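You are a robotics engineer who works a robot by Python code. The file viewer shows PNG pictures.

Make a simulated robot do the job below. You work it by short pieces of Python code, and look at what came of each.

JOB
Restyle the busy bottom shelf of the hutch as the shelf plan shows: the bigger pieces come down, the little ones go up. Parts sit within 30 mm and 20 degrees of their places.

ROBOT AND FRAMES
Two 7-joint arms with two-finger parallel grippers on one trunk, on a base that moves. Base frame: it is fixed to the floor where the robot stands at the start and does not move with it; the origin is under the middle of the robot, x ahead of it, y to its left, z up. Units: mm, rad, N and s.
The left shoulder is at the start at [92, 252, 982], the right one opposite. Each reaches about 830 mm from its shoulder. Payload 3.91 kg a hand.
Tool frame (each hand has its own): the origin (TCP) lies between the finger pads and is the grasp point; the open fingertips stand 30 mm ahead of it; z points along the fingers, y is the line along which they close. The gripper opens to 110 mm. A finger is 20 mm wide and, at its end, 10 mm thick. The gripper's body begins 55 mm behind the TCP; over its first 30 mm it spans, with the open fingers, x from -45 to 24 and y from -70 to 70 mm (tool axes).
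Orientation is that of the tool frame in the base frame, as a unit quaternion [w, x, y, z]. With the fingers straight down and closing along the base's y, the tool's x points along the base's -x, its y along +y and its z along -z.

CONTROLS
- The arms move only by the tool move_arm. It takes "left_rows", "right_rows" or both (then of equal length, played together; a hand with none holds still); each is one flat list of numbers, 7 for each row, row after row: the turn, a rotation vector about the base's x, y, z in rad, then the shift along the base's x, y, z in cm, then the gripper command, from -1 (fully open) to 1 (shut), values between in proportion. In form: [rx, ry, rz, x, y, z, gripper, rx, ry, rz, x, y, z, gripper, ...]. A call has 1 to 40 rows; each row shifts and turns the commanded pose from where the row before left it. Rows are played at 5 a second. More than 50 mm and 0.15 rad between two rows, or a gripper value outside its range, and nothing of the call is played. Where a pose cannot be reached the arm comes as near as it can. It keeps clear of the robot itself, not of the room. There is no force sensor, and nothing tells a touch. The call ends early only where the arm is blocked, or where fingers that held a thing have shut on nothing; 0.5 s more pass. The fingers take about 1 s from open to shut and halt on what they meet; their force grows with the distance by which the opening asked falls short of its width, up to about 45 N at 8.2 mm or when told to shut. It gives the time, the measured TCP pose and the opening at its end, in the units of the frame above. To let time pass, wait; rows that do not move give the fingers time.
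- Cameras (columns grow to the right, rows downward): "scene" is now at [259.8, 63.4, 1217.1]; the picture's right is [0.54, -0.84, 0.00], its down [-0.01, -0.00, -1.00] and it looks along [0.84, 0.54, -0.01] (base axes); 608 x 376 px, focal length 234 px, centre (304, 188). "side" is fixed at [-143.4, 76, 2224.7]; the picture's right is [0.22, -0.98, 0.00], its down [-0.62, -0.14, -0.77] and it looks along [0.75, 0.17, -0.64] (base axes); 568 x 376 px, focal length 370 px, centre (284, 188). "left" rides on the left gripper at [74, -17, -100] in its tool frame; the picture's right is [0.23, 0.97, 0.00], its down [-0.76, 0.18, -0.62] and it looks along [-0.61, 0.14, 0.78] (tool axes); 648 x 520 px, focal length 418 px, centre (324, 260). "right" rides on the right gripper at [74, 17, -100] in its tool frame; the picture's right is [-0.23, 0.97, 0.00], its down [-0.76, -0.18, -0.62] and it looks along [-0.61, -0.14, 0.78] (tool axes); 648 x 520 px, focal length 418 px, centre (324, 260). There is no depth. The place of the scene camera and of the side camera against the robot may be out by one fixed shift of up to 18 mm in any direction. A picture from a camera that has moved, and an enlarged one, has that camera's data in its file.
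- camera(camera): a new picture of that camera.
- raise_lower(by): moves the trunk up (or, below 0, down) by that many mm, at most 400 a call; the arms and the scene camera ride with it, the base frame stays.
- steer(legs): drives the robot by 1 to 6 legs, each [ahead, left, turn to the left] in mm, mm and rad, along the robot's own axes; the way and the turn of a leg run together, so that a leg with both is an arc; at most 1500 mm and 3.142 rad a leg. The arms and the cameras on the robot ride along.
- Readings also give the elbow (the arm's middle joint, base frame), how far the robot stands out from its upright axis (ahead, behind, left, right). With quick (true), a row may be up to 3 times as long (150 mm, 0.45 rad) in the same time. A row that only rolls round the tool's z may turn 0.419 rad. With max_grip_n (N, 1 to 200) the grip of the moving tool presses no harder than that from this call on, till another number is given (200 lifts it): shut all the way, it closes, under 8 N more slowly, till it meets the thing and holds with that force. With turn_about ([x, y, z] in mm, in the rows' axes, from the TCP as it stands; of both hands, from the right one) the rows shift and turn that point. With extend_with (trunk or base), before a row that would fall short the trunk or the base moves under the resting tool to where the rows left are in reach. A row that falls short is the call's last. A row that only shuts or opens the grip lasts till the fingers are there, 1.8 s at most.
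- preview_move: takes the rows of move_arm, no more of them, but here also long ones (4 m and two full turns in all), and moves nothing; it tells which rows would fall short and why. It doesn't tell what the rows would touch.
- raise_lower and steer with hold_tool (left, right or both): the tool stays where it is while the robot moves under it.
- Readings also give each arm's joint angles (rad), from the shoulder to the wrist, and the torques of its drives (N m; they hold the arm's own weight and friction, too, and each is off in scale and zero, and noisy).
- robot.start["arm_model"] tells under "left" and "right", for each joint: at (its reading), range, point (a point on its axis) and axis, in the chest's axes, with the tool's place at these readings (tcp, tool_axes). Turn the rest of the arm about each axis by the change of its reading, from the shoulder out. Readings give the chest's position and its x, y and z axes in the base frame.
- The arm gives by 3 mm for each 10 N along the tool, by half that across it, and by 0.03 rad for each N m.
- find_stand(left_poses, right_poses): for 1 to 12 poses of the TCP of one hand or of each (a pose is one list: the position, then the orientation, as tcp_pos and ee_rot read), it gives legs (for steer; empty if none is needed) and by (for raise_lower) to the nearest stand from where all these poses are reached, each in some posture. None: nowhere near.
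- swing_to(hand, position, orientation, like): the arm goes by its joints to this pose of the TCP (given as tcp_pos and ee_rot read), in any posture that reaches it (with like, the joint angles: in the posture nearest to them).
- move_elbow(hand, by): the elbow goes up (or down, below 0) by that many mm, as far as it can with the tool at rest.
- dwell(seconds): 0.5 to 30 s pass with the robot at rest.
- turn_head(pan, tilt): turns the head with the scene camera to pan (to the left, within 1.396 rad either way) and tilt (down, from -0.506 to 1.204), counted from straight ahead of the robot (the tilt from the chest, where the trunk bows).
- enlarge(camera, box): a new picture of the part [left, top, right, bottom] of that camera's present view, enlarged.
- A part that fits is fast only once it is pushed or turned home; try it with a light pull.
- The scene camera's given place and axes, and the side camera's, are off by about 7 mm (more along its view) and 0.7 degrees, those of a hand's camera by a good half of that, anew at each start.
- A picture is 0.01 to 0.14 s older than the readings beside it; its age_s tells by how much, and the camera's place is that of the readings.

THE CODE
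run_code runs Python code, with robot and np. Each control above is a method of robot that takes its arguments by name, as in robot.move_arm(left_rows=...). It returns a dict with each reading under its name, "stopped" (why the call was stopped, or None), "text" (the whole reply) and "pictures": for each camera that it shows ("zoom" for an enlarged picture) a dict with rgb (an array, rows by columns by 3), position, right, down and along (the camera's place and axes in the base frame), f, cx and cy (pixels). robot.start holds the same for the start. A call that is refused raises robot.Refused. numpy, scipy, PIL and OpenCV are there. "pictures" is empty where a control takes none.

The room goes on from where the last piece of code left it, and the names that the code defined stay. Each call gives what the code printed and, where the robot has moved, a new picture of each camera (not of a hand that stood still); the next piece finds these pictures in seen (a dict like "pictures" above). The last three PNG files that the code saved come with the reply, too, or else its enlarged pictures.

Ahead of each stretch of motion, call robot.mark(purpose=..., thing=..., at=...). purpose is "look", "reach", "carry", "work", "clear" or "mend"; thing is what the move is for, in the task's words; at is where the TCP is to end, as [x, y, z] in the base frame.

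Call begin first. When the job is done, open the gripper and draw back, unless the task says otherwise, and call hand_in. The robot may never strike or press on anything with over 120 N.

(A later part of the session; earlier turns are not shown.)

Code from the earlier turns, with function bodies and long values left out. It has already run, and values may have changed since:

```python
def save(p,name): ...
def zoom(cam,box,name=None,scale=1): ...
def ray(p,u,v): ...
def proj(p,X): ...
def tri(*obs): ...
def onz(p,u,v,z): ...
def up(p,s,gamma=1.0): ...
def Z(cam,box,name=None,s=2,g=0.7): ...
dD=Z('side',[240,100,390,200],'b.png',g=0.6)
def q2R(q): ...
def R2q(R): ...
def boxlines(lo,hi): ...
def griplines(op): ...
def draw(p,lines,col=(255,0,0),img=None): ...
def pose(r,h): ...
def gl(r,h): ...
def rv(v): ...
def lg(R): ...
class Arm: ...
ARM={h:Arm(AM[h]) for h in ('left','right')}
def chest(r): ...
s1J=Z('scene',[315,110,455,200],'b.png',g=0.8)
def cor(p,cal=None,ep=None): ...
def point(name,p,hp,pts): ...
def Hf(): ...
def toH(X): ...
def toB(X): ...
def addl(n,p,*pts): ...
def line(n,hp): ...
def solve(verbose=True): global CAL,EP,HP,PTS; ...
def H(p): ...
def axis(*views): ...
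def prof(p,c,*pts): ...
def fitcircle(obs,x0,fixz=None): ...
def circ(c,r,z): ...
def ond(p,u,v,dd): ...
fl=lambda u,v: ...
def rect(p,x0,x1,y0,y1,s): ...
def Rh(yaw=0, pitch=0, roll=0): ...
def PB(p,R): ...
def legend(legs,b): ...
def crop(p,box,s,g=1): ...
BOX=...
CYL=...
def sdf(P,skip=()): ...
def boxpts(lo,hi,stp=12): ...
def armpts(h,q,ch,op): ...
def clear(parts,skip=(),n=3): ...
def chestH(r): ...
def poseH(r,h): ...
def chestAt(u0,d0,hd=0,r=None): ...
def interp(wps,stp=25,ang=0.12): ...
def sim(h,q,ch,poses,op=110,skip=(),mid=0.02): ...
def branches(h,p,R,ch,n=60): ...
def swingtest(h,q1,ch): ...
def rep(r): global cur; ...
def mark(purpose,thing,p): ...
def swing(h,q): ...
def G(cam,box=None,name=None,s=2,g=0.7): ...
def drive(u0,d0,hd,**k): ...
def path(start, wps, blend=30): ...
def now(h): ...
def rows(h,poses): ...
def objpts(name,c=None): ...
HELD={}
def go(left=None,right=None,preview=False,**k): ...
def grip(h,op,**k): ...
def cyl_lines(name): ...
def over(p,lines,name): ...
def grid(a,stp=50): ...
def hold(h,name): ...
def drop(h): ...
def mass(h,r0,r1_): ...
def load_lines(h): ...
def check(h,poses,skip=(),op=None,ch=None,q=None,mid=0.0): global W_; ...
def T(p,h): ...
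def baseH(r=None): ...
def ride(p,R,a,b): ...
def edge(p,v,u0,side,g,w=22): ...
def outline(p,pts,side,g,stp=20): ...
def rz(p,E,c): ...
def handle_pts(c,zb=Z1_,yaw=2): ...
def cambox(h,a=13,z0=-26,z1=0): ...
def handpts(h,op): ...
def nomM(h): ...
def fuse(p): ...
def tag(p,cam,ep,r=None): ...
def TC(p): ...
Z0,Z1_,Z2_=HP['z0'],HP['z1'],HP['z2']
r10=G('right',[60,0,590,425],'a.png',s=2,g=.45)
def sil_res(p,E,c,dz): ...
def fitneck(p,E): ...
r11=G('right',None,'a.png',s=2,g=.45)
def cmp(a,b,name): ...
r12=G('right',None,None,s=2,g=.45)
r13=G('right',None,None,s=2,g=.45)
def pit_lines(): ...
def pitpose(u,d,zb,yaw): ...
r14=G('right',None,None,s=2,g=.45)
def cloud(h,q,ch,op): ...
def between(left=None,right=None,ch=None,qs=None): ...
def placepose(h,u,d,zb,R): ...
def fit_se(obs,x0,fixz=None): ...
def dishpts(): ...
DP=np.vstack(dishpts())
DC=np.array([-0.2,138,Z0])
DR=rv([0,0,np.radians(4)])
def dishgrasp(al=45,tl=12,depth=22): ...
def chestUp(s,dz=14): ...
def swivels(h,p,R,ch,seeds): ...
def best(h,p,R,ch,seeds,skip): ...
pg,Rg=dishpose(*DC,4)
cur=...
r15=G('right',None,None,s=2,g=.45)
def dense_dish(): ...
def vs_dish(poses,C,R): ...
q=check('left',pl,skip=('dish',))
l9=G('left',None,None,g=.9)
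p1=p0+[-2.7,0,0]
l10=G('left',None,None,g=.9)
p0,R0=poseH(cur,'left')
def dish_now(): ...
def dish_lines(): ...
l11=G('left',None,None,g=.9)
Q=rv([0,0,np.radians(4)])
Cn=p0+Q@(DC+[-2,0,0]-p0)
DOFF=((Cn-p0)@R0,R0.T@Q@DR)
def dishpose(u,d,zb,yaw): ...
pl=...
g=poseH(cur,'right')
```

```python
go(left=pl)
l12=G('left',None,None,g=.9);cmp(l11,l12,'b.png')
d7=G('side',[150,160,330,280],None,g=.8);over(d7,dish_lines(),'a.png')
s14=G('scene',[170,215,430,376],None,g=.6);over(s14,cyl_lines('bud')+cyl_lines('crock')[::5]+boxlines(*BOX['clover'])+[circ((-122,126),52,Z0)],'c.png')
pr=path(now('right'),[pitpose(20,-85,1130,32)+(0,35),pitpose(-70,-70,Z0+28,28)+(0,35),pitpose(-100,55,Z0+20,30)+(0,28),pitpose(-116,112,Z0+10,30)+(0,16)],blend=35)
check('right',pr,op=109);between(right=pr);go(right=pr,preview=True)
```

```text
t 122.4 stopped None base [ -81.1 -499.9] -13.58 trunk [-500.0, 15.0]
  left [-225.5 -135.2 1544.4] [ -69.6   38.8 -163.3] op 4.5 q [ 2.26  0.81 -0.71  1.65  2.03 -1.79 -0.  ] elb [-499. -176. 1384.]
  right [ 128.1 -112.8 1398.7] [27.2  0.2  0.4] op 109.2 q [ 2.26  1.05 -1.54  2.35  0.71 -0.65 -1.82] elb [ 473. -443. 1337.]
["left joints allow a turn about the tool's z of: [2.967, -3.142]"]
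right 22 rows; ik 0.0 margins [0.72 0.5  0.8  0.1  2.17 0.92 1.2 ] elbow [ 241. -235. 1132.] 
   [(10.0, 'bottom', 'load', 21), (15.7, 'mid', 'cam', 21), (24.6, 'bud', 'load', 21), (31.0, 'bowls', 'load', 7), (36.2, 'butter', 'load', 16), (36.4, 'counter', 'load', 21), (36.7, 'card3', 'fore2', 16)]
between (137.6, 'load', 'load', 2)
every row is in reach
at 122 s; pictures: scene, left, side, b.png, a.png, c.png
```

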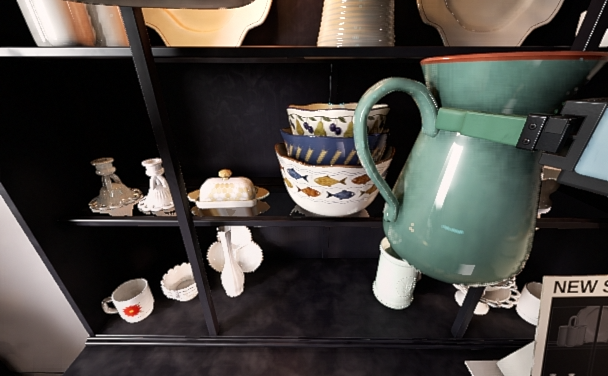

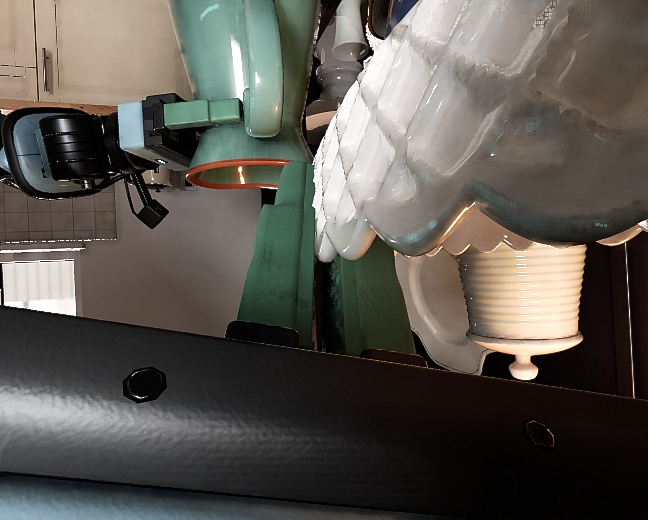

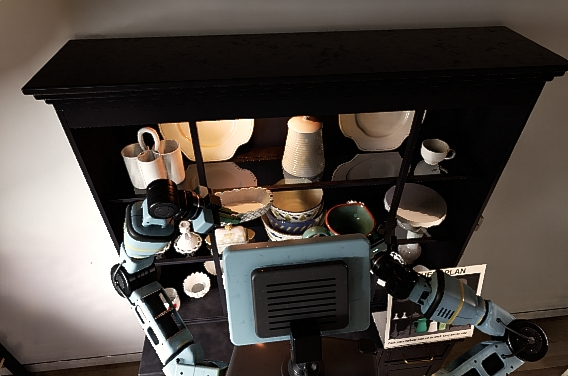

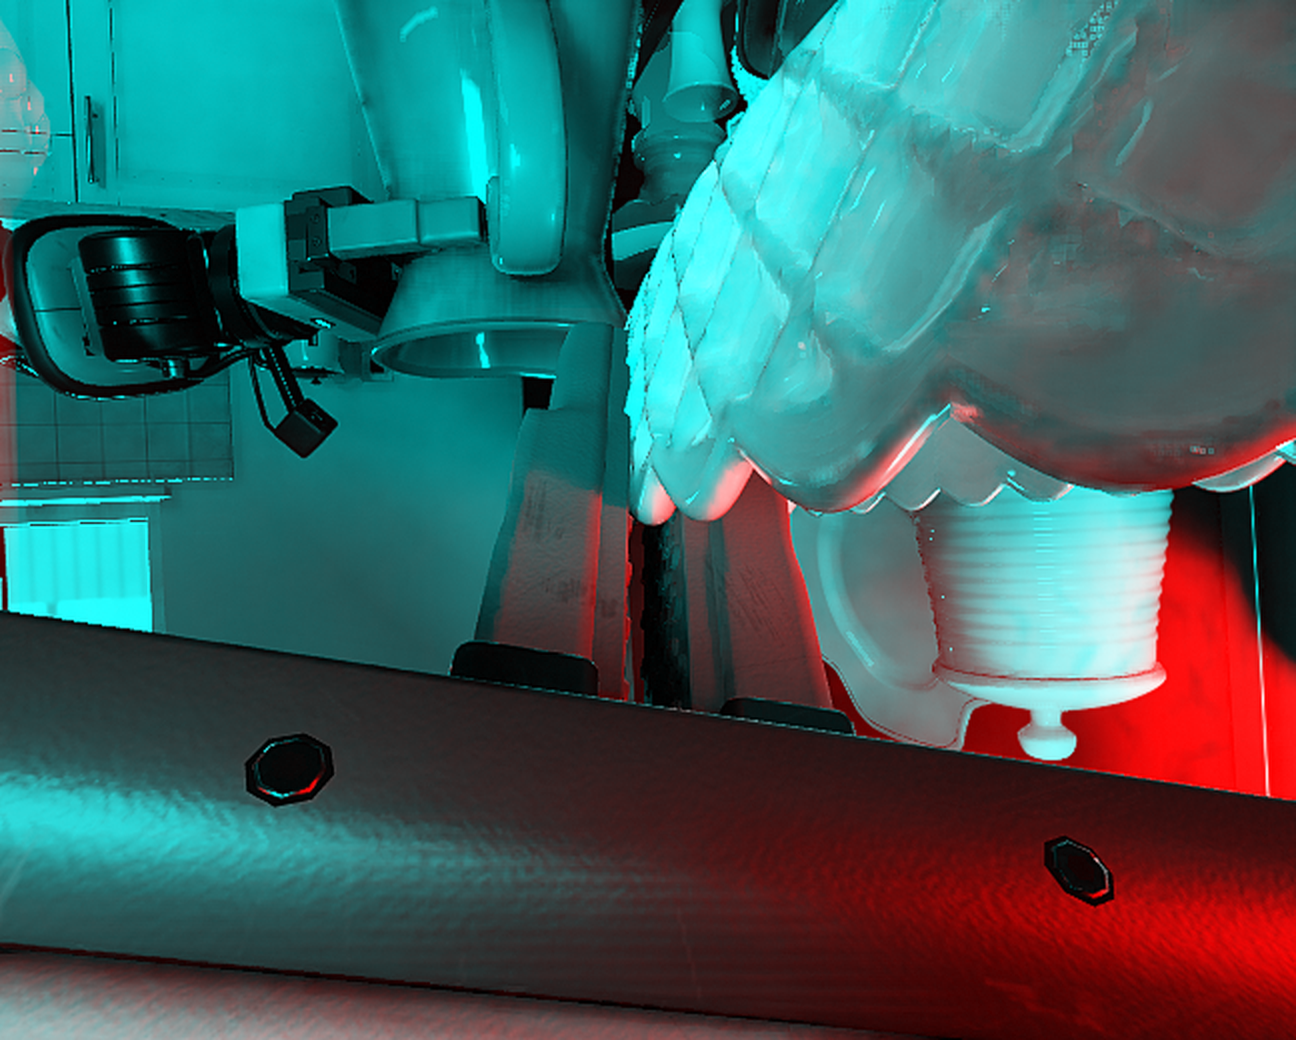

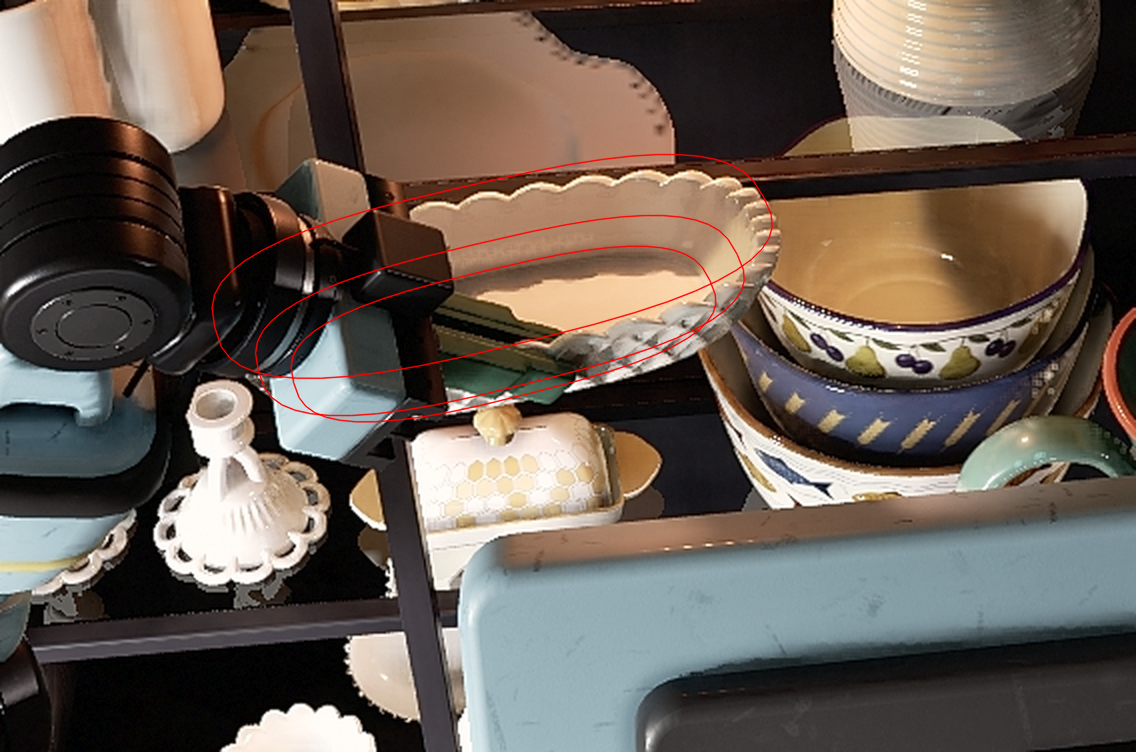

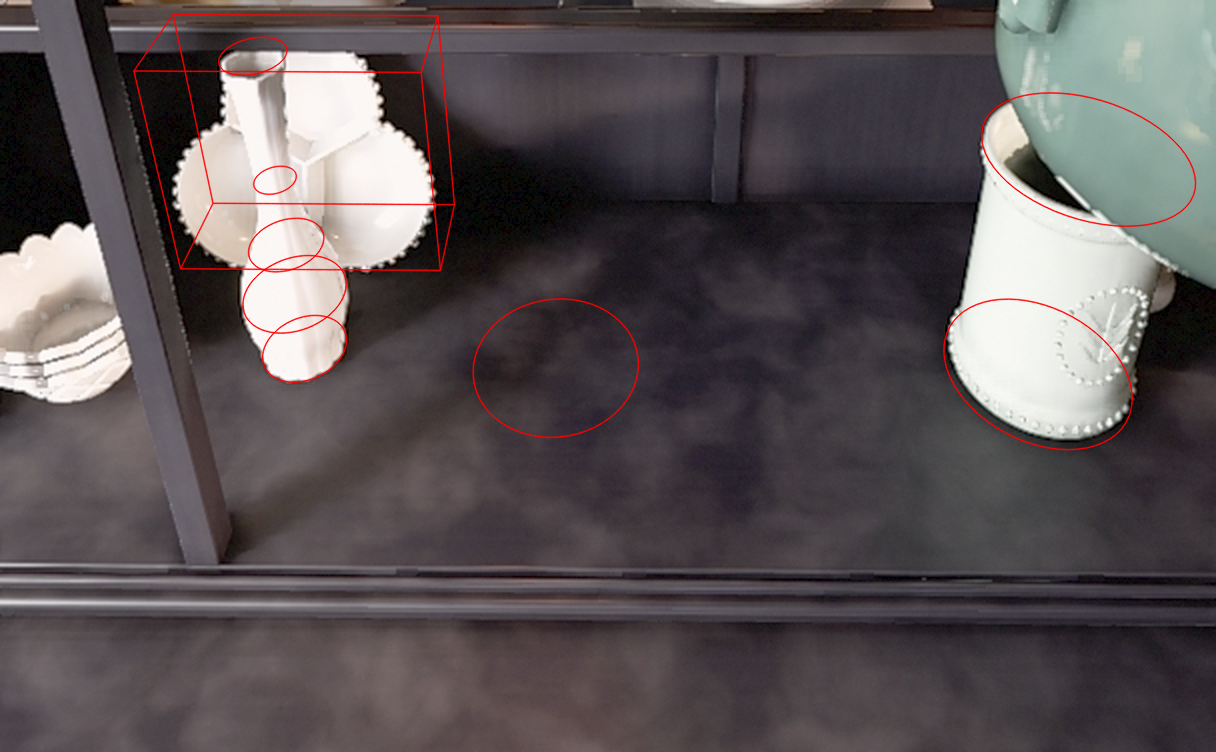

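```python
over(crop(l12,[300,0,700,400],2.5),pit_lines(),'b.png')
mark('carry','green pitcher',pitpose(-123,126,Z0,30)[0]);go(right=pr);print(cur['right_joint torques'])
s15=G('scene',[195,215,345,308],None,g=.6);over(s15,pit_lines()+cyl_lines('bud')[-2:],'a.png')
r16=G('right',None,'c.png',g=.6)
```

```text
t 127.9 stopped None base [ -81.1 -499.9] -13.58 trunk [-500.0, 15.0]
  left [-225.9 -134.8 1544.3] [ -69.6   38.8 -163.3] op 4.5 q [ 2.26  0.82 -0.71  1.65  2.03 -1.79 -0.  ] elb [-498. -173. 1384.]
  right [-106.    93.  1066.5] [29.7  0.3  0.1] op 109.2 q [ 1.42  0.09 -1.68  1.38 -0.58 -0.6  -1.23] elb [ 241. -236. 1135.]
["right joints allow a turn about the tool's z of: [3.316, -2.618]"]
[26.47, -5.02, 12.26, 2.46, -2.93, -1.19, 0.13]
at 128 s; pictures: scene, right, side, b.png, a.png, c.png
```

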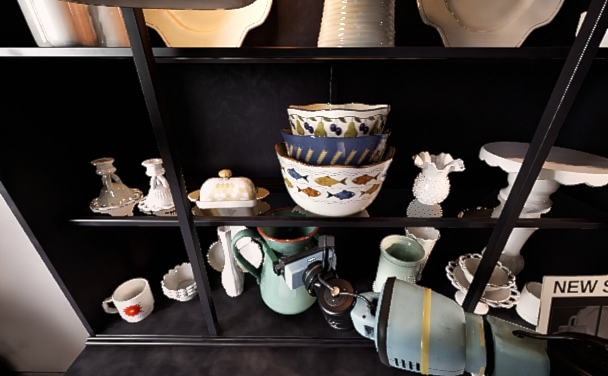

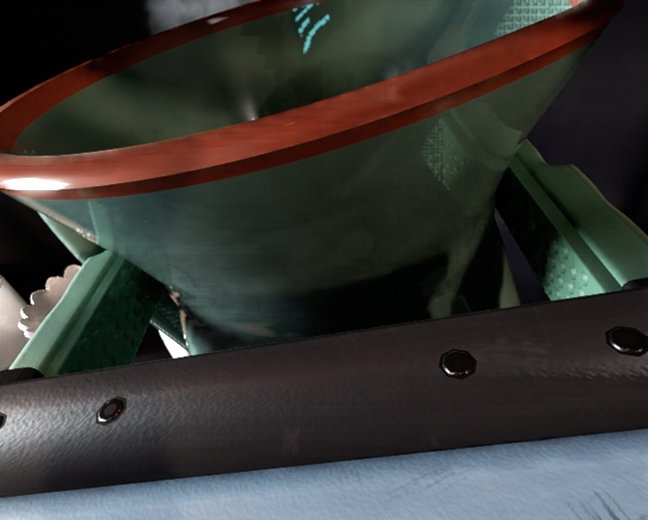

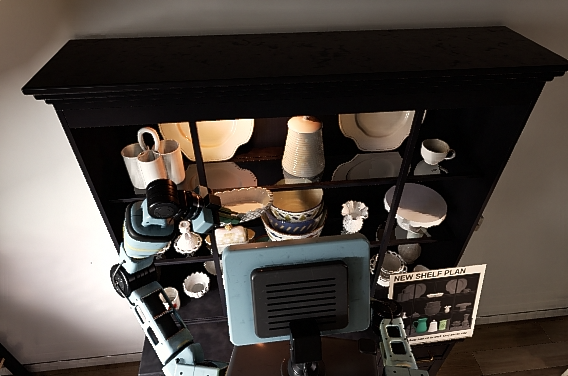

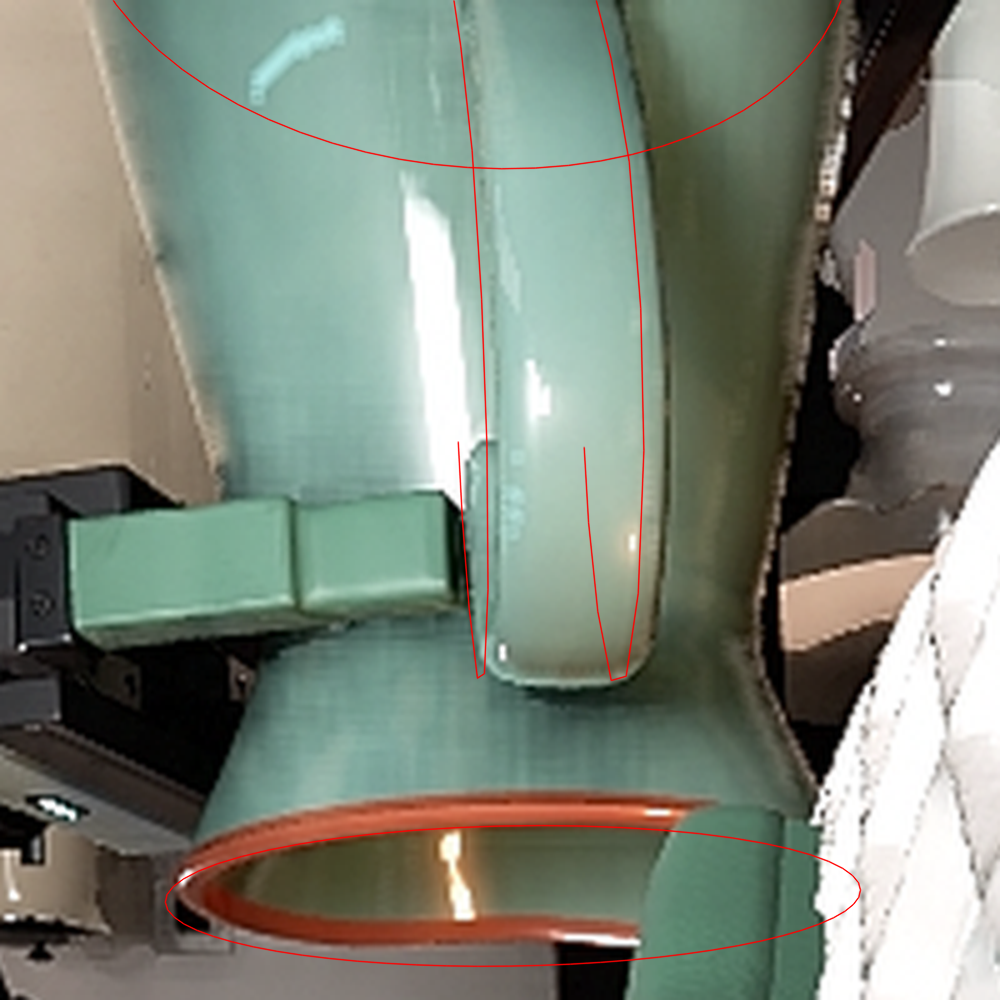

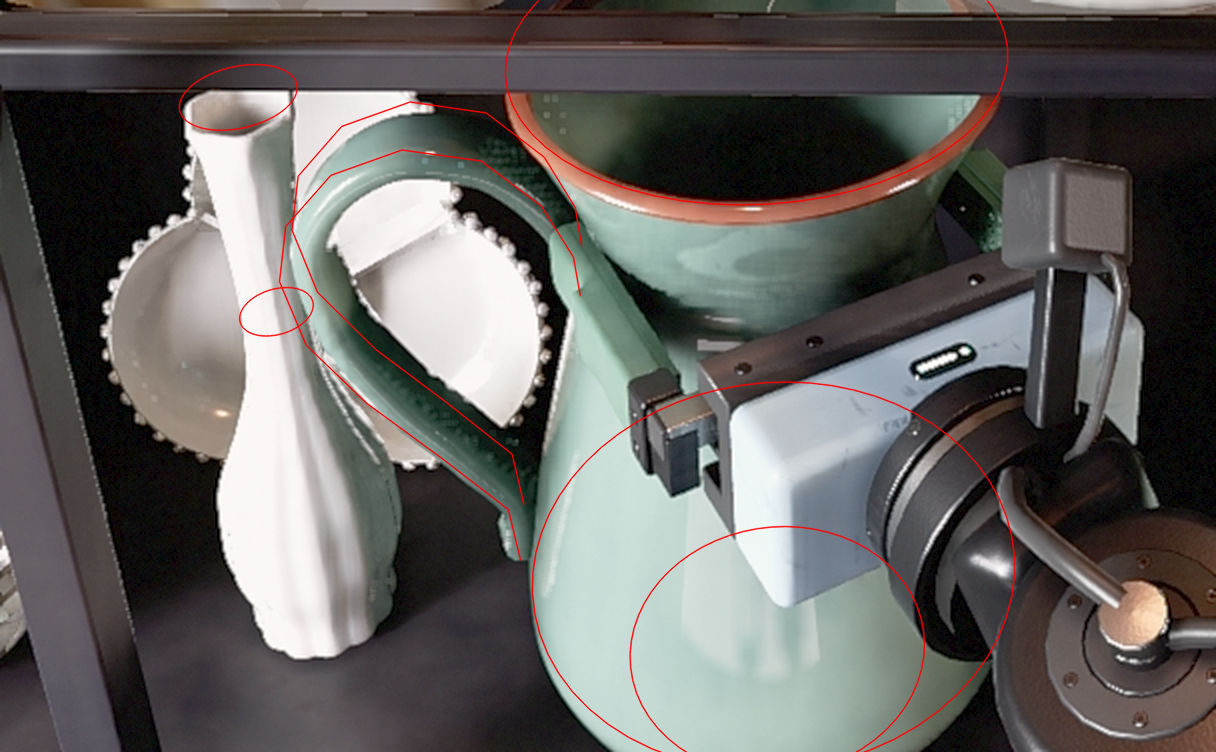

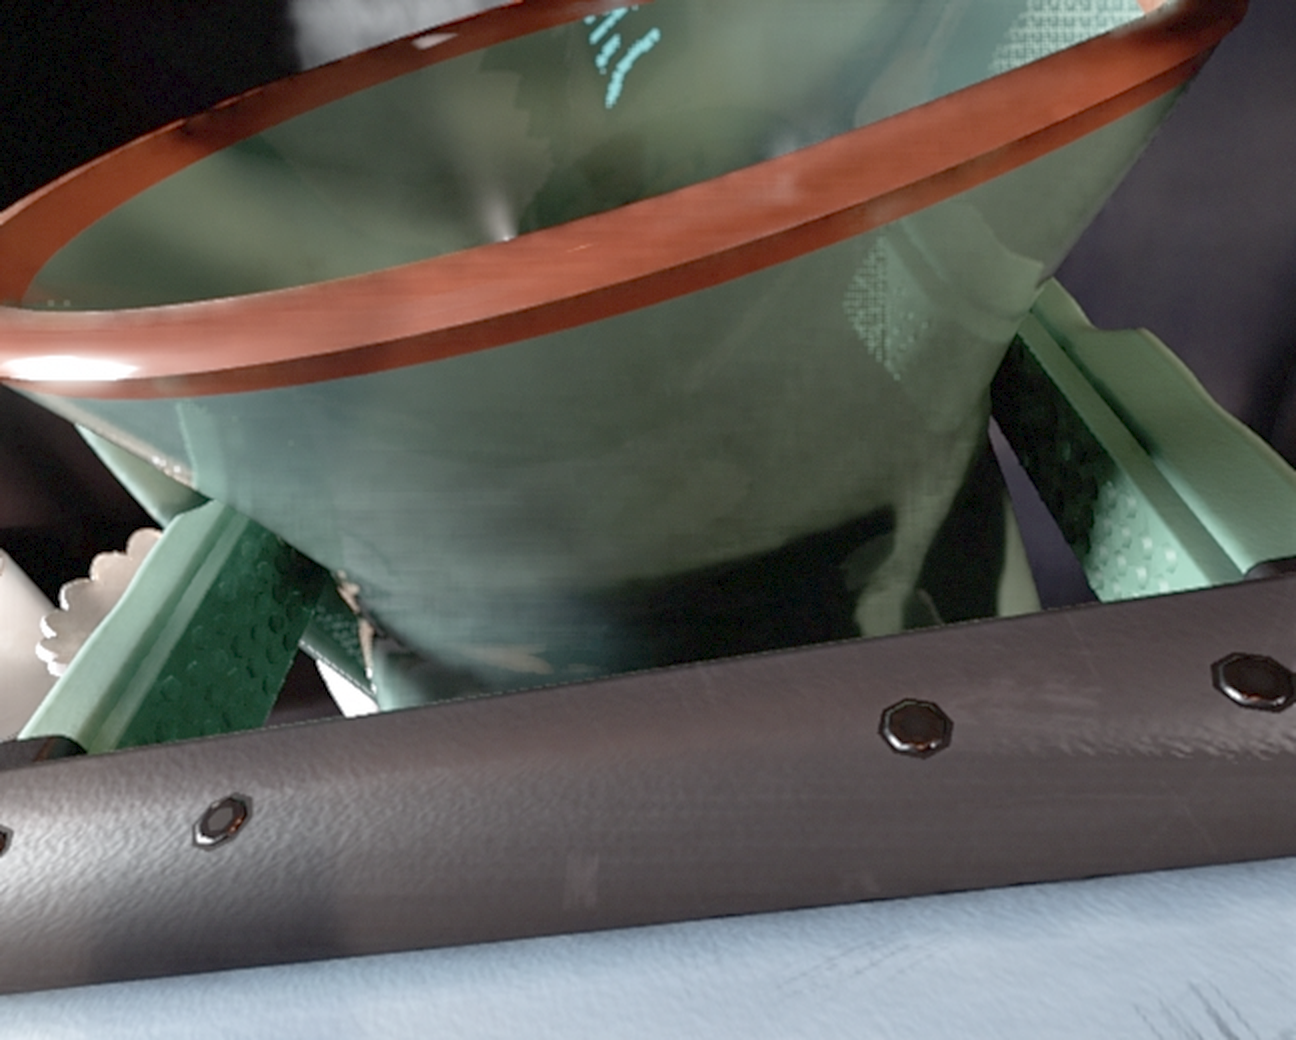

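```python
pf,Rf=poseH(r16['r'],'right');p0,R0=poseH(cur,'right');print(pf,ARM['right'].fk(cur['right_joint angles'],chestH(cur))[0],poseH(r12['r'],'right')[0],poseH(r11['r'],'right')[0])
pt,Rt=pitpose(-123,126,Z0,30);pt=pt+(p0-pf)
pr=path(now('right'),[(pt+[0,0,6],Rt,0,9),(pt+[0,0,-.5],Rt,0,3.5)],blend=4);check('right',pr,op=109)
go(right=pr);print(cur['right_joint torques'])
r17=G('right',None,None,g=.6);cmp(r16,r17,'b.png');print(poseH(r17['r'],'right')[0])
s16=G('scene',[195,215,375,326],'a.png',g=.6)
```

```text
[-106.372   92.995 1065.769] [-107.715   92.733 1066.324] [-435.995  126.06  1361.542] [-435.991  126.421 1361.811]
right 5 rows; ik 0.0001 margins [1.55 0.45 0.9  1.17 2.19 1.42 1.78] elbow [ 223. -235. 1125.] 
   [(0.2, 'bottom', 'load', 4), (8.8, 'mid', 'cam', 2), (10.0, 'bud', 'load', 3), (26.6, 'counter', 'load', 4), (35.0, 'clover', 'load', 3), (43.9, 'bowls', 'load', 0), (44.1, 'card3', 'elbow', 0)]
t 129.2 stopped None base [ -81.1 -499.9] -13.58 trunk [-500.0, 15.0]
  left [-225.7 -135.2 1544.4] [ -69.8   38.8 -163.4] op 4.5 q [ 2.26  0.82 -0.71  1.65  2.03 -1.79 -0.  ] elb [-498. -173. 1384.]
  right [-113.1  111.  1054.5] [30.6 -0.   0.3] op 109.2 q [ 1.38  0.04 -1.64  1.25 -0.68 -0.52 -1.17] elb [ 224. -235. 1125.]
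["right joints allow a turn about the tool's z of: [3.316, -2.618]"]
[25.43, -6.12, 10.77, 2.55, -2.2, -1.16, 0.05]
[-113.633  110.618 1053.91 ]
at 129 s; pictures: scene, right, side, b.png, a.png
```

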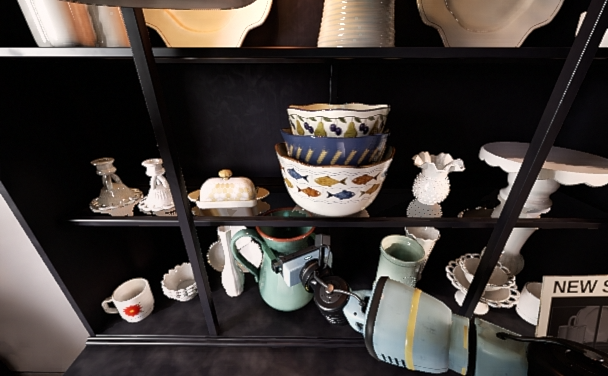

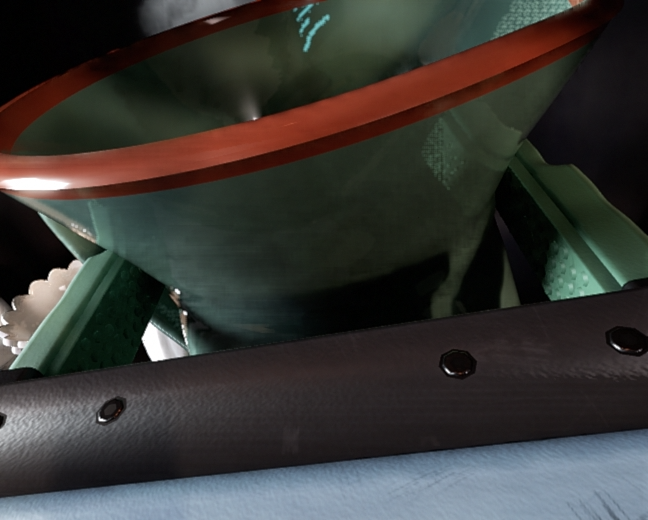

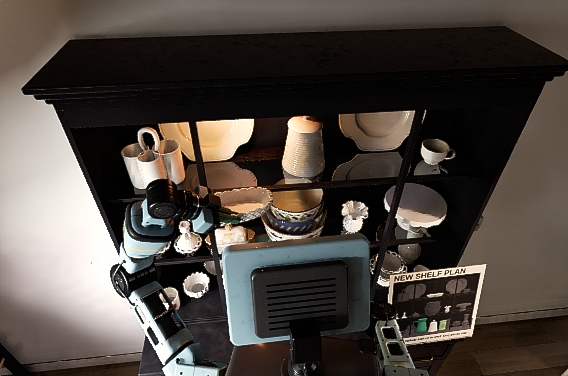

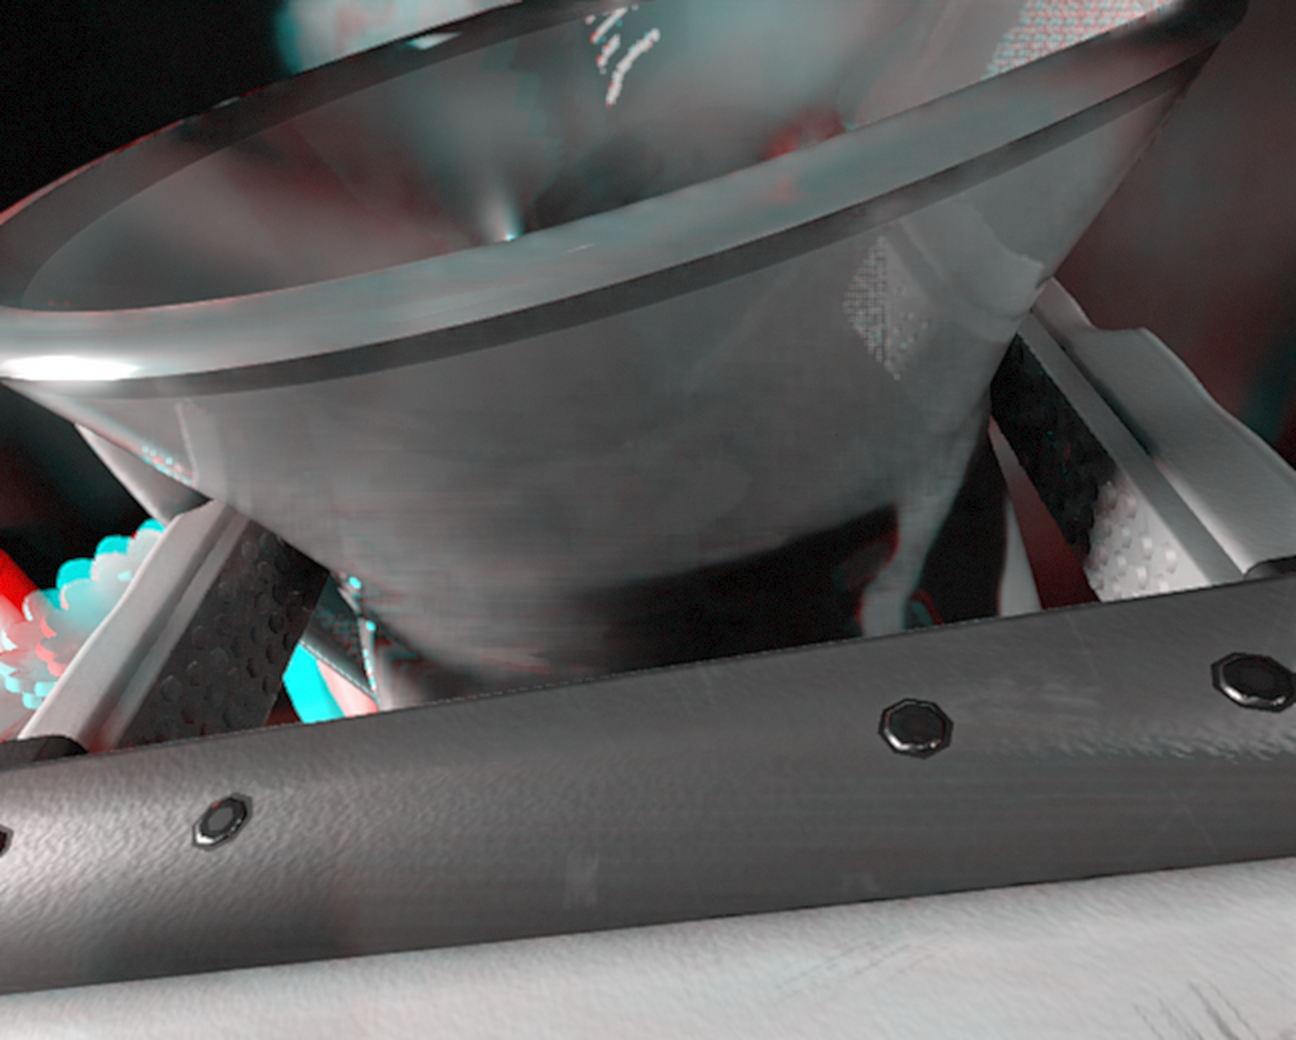

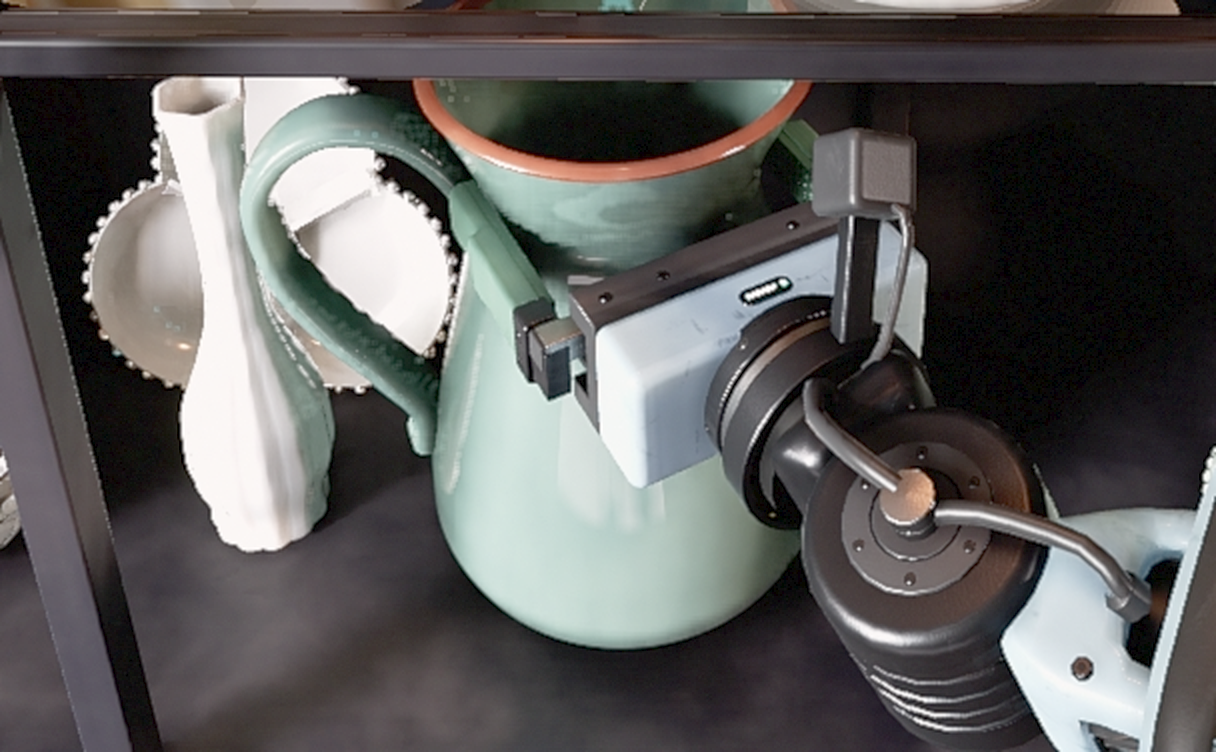

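```python
def wm(r,h):
    t,R,P,A=ARM[h].fk(r[h+'_joint angles'],chestH(r));y=np.cross(R[:,2],[0,0,1]);y/=np.linalg.norm(y)
    M=np.linalg.solve(A[4:7],np.array(r[h+'_joint torques'][4:7]));return np.round([M@y,M[2],M@R[:,2]],2)
for p in(r10,r11,r12,r13,r14,r15,r16,r17):print(wm(p['r'],'right'))
```

```text
[ 1.61  0.19 -0.07]
[ 1.75 -0.08 -0.04]
[ 1.59 -0.29 -0.14]
[ 5.23 -0.    0.05]
[ 5.59 -0.22  0.17]
[5.29 0.03 0.12]
[5.47 0.63 0.13]
[4.59 0.69 0.05]
at 129 s; pictures: none, as the robot has not moved
```

```python
p0,R0=poseH(cur,'right');mark('clear','green pitcher',p0-120*R0[:,2]);grip('right',110);print(wm(cur,'right'))
r18=G('right',None,None,g=.6);cmp(r17,r18,'a.png');print(poseH(r18['r'],'right')[0])
s17=G('scene',[195,215,375,326],None,g=.6);cmp(s16,s17,'b.png')
```

```text
t 130.5 stopped None base [ -81.1 -499.9] -13.58 trunk [-500.0, 15.0]
  left [-225.5 -135.7 1544. ] [ -69.8   38.9 -163.4] op 4.5 q [ 2.26  0.82 -0.71  1.65  2.03 -1.78 -0.  ] elb [-497. -175. 1384.]
  right [-113.8  110.4 1052.2] [30.3 -0.1  0.1] op 109.8 q [ 1.38  0.04 -1.64  1.24 -0.7  -0.52 -1.16] elb [ 222. -236. 1122.]
["right joints allow a turn about the tool's z of: [3.491, -2.618]"]
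[ 0.79  0.42 -0.07]
[-113.567  109.955 1051.771]
at 131 s; pictures: scene, right, side, a.png, b.png
```

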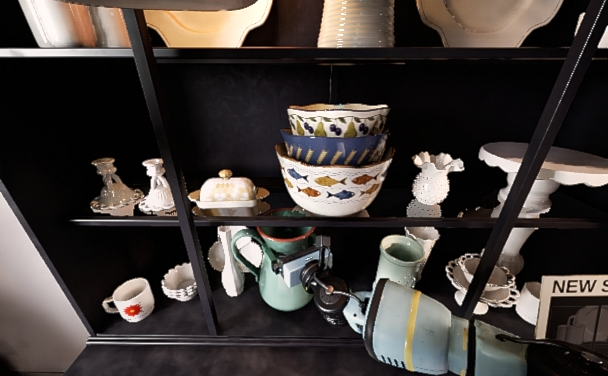

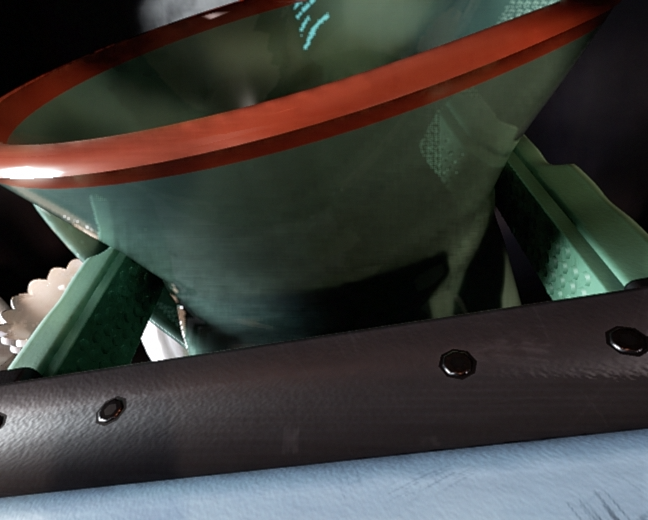

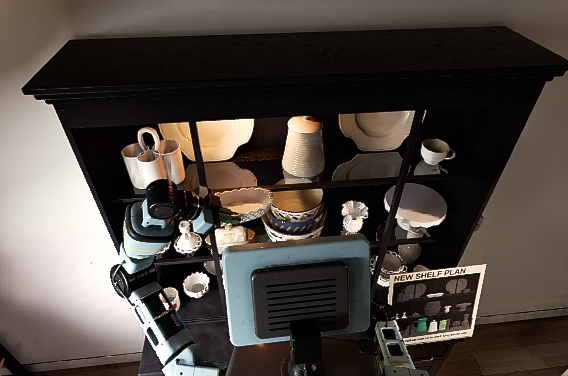

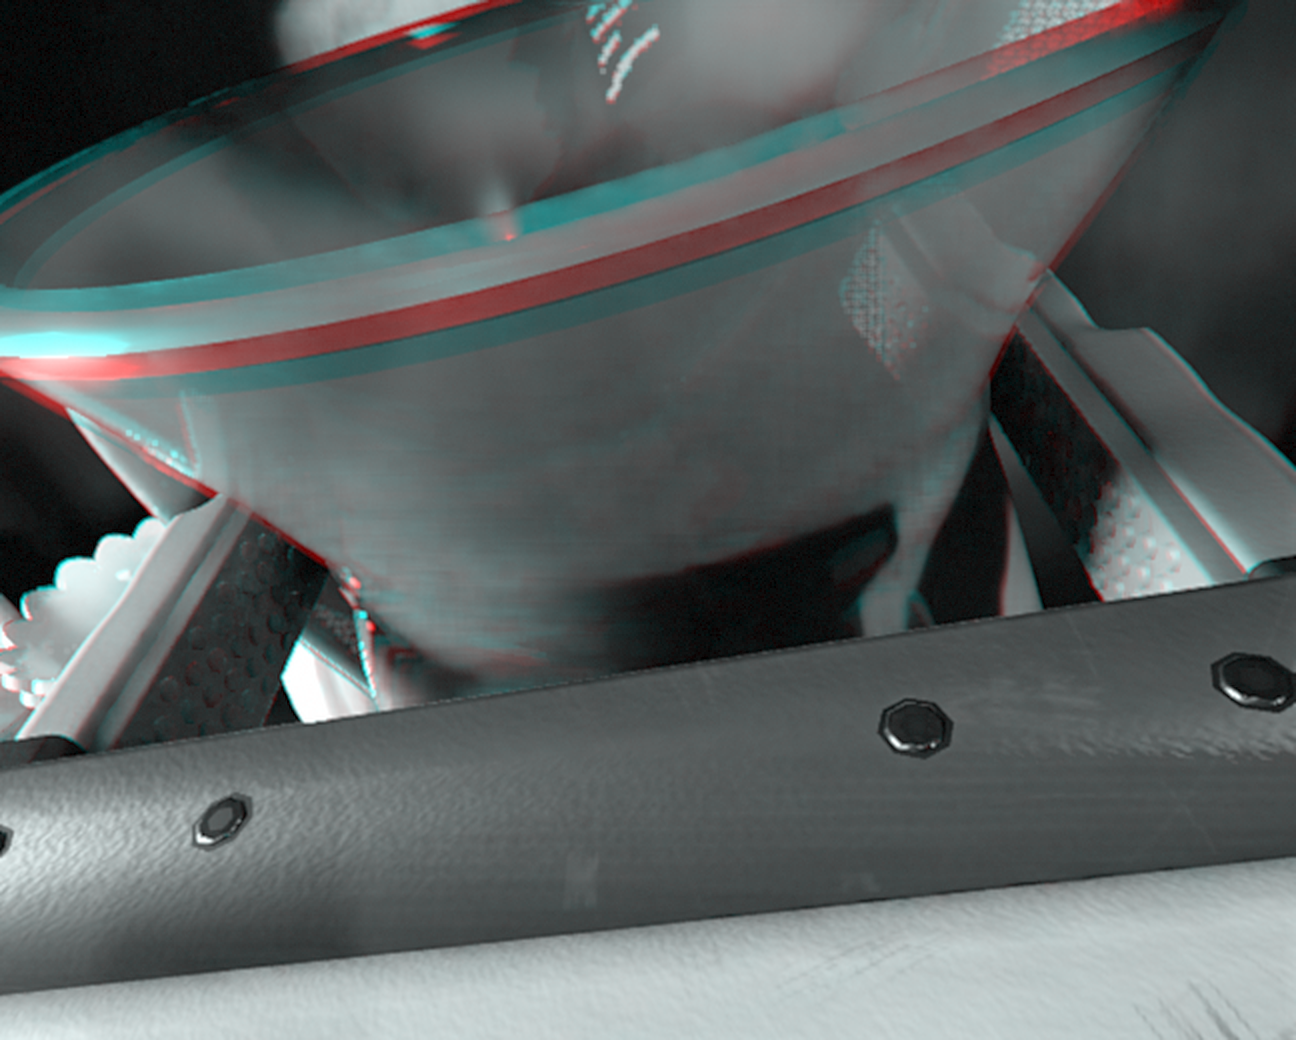

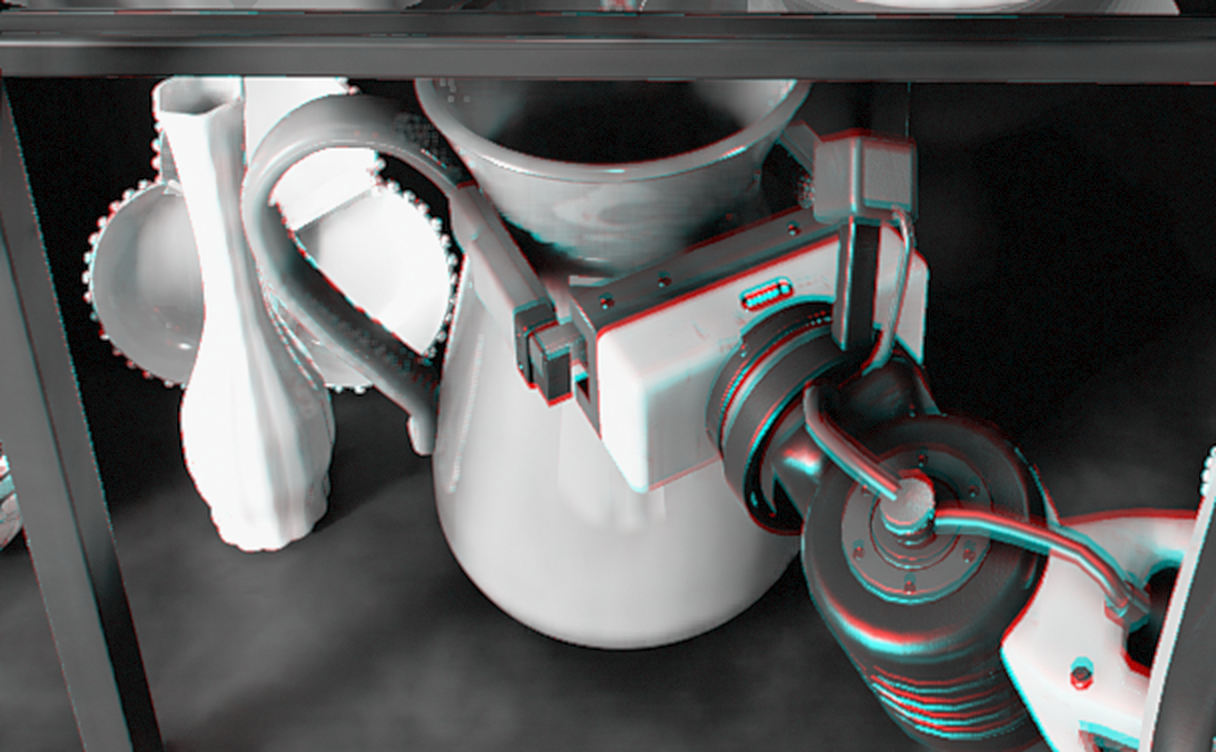

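```python
drop('right');p0,R0=poseH(cur,'right');zh=R0[:,2]*[1,1,0];up_=np.array([0,0,2.3])
pr=[(p0+up_*.6,R0,110),(p0+up_,R0,110)]+path((p0+up_,R0,110),[(p0+up_-14*zh,R0,110,4),(p0+up_-26*zh,R0,110,8)],blend=1)
go(right=pr);print(wm(cur,'right'))
s18=G('scene',[195,215,375,326],None,g=.6);cmp(s17,s18,'a.png')
```

```text
pitcher at [-124.   128.   858.3]
t 133.1 stopped None base [ -81.1 -499.9] -13.58 trunk [-500.0, 15.0]
  left [-226.2 -134.7 1542.7] [ -69.9   38.7 -163.5] op 4.5 q [ 2.26  0.82 -0.71  1.65  2.03 -1.79 -0.  ] elb [-499. -175. 1384.]
  right [-100.6   87.6 1055.9] [30.4 -0.   0.3] op 109.8 q [ 1.39  0.12 -1.66  1.39 -0.64 -0.58 -1.22] elb [ 248. -242. 1123.]
["right joints allow a turn about the tool's z of: [3.491, -2.618]"]
[ 1.27  0.4  -0.09]
at 133 s; pictures: scene, right, side, a.png
```

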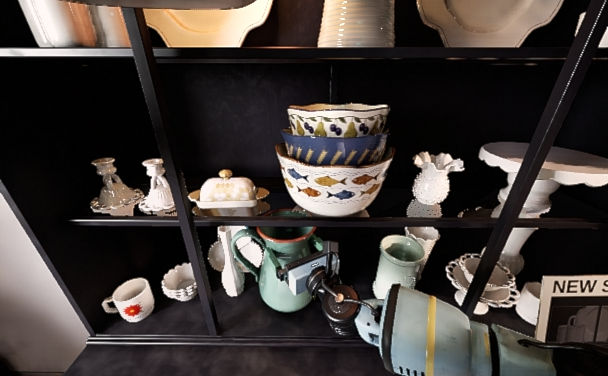

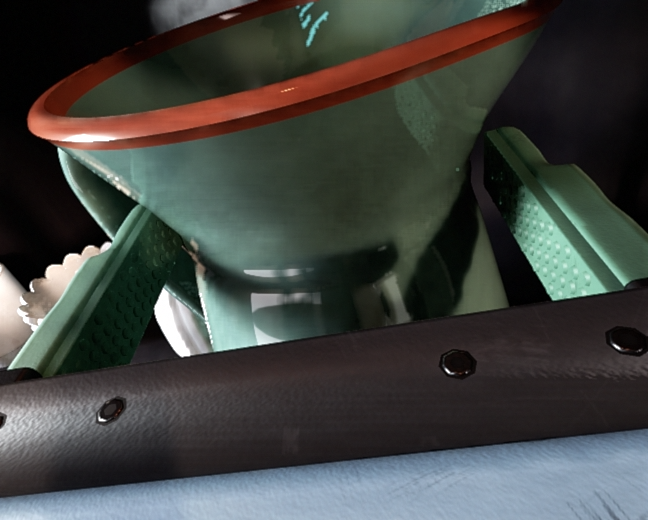

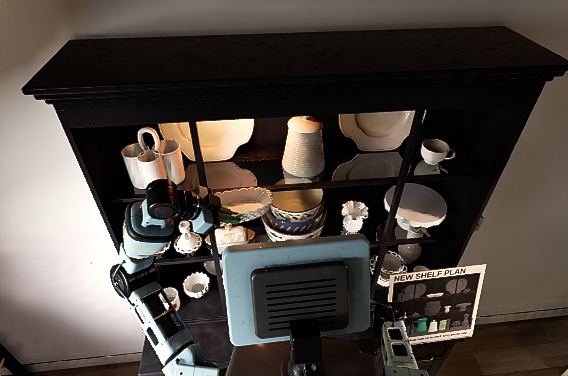

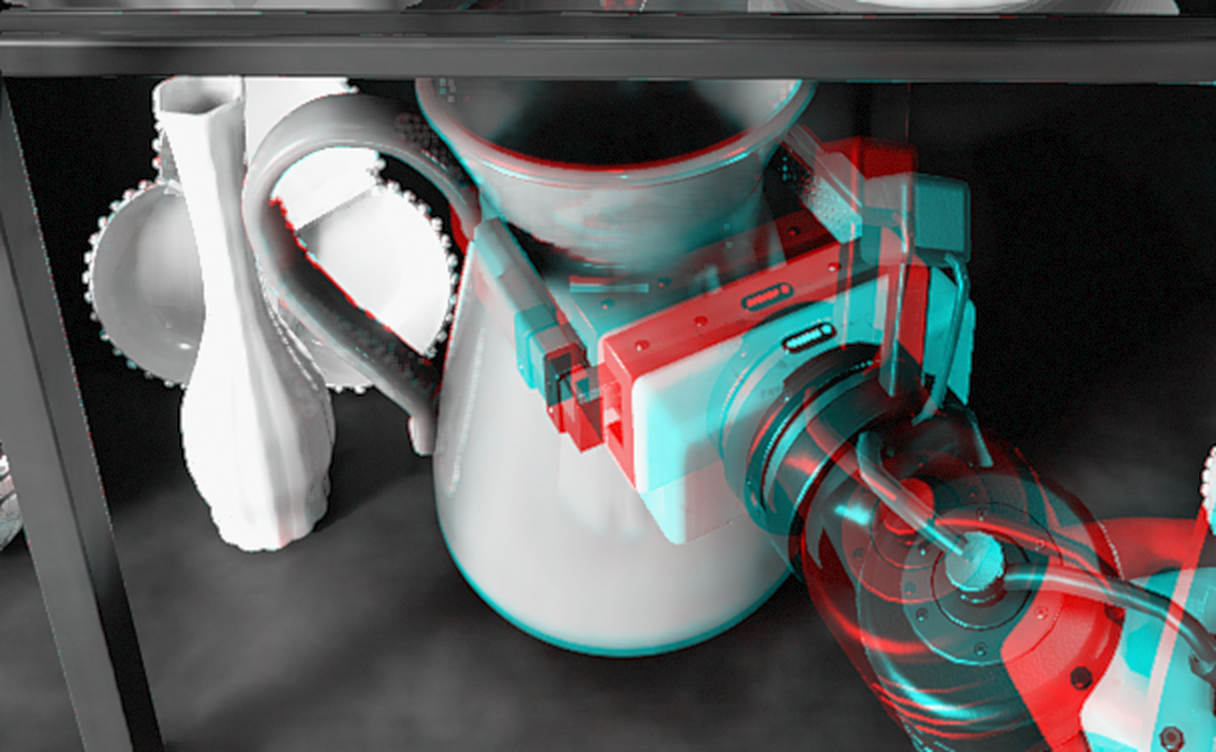

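```python
CYL['pitcher']=(-122.5,125,[(z+1.6,r_) for z,r_ in CYL['pitcher'][2]])
jc=tri((H(dD),498,142),(H(s1J),594,168),(H(l12),1046,712));print(jc)
jc=np.array([17.7,155.])
print(prof(s1J,jc,(438,238),(762,215),(449,256),(748,238),(444,300),(756,300),(427,420),(776,420),(392,640),(813,640)))
print(prof(l12,jc,(931,668),(1166,676),(936,655),(1157,655),(926,585),(1163,585)))
Rj=Rh(14);aj=np.r_[jc,Z2_+137]
p0,R0=poseH(cur,'right')
pr=path(now('right'),[(p0-70*zh,R0,110,25),([-30,-35,1075],Rh(22),110,40),([20,-60,1330],Rh(18),110,46),([48,-35,1590],Rj,110,46),(aj-120*Rj[:,2],Rj,110,35),(aj-58*Rj[:,2],Rj,110,18)],blend=40)
print(check('right',pr));assert between(right=pr)>30 and min(v[0] for k,v in W_.items() if k not in('pitcher','jar'))>12
mark('reach','white ribbed jar',aj-14*Rj[:,2]);go(right=pr)
r19=G('right',[60,0,590,425],'a.png',s=2,g=.7)
```

```text
(array([  16.698,  157.505, 1654.654]), [1.7, 1.0, 2.2])
[[ -54.6 1632. ]
 [  55.4 1632.4]
 [ -50.7 1625.3]
 [  50.9 1624.8]
 [ -52.5 1609.2]
 [  53.4 1602.9]
 [ -58.7 1565.4]
 [  59.8 1560.7]
 [ -71.3 1484.5]
 [  71.5 1484.1]]
[[  51.5 1633.3]
 [ -58.3 1634.4]
 [  48.6 1626.3]
 [ -55.1 1624.3]
 [  51.8 1588.3]
 [ -59.2 1590.1]]
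right 25 rows; ik 0.0001 margins [0.62 0.52 0.84 0.23 1.83 0.81 0.55] elbow [ 242. -275. 1434.] 
   [(2.7, 'pitcher', 'finger', 0), (7.6, 'jar', 'finger', 24), (30.8, 'card3', 'fore2', 2), (31.7, 'mid', 'cam', 0), (33.7, 'valance', 'cam', 24), (45.4, 'top', 'finger', 14), (45.7, 'bowls', 'finger', 10)]
[ 2.326  0.122 -1.261  0.992  1.037 -0.808 -2.455]
between (83.1, 'load', 'finger', 15)
t 139.3 stopped None base [ -81.1 -499.9] -13.58 trunk [-500.0, 15.0]
  left [-226.1 -134.8 1542.7] [ -69.9   38.7 -163.5] op 4.5 q [ 2.27  0.81 -0.71  1.65  2.04 -1.79 -0.  ] elb [-498. -170. 1384.]
  right [  31.9   98.4 1614. ] [14.   0.4 -0.1] op 109.8 q [ 2.32  0.12 -1.24  1.    1.03 -0.82 -2.47] elb [ 244. -271. 1434.]
["right joints allow a turn about the tool's z of: [4.887, -0.698]"]
at 139 s; pictures: scene, right, side, a.png
```

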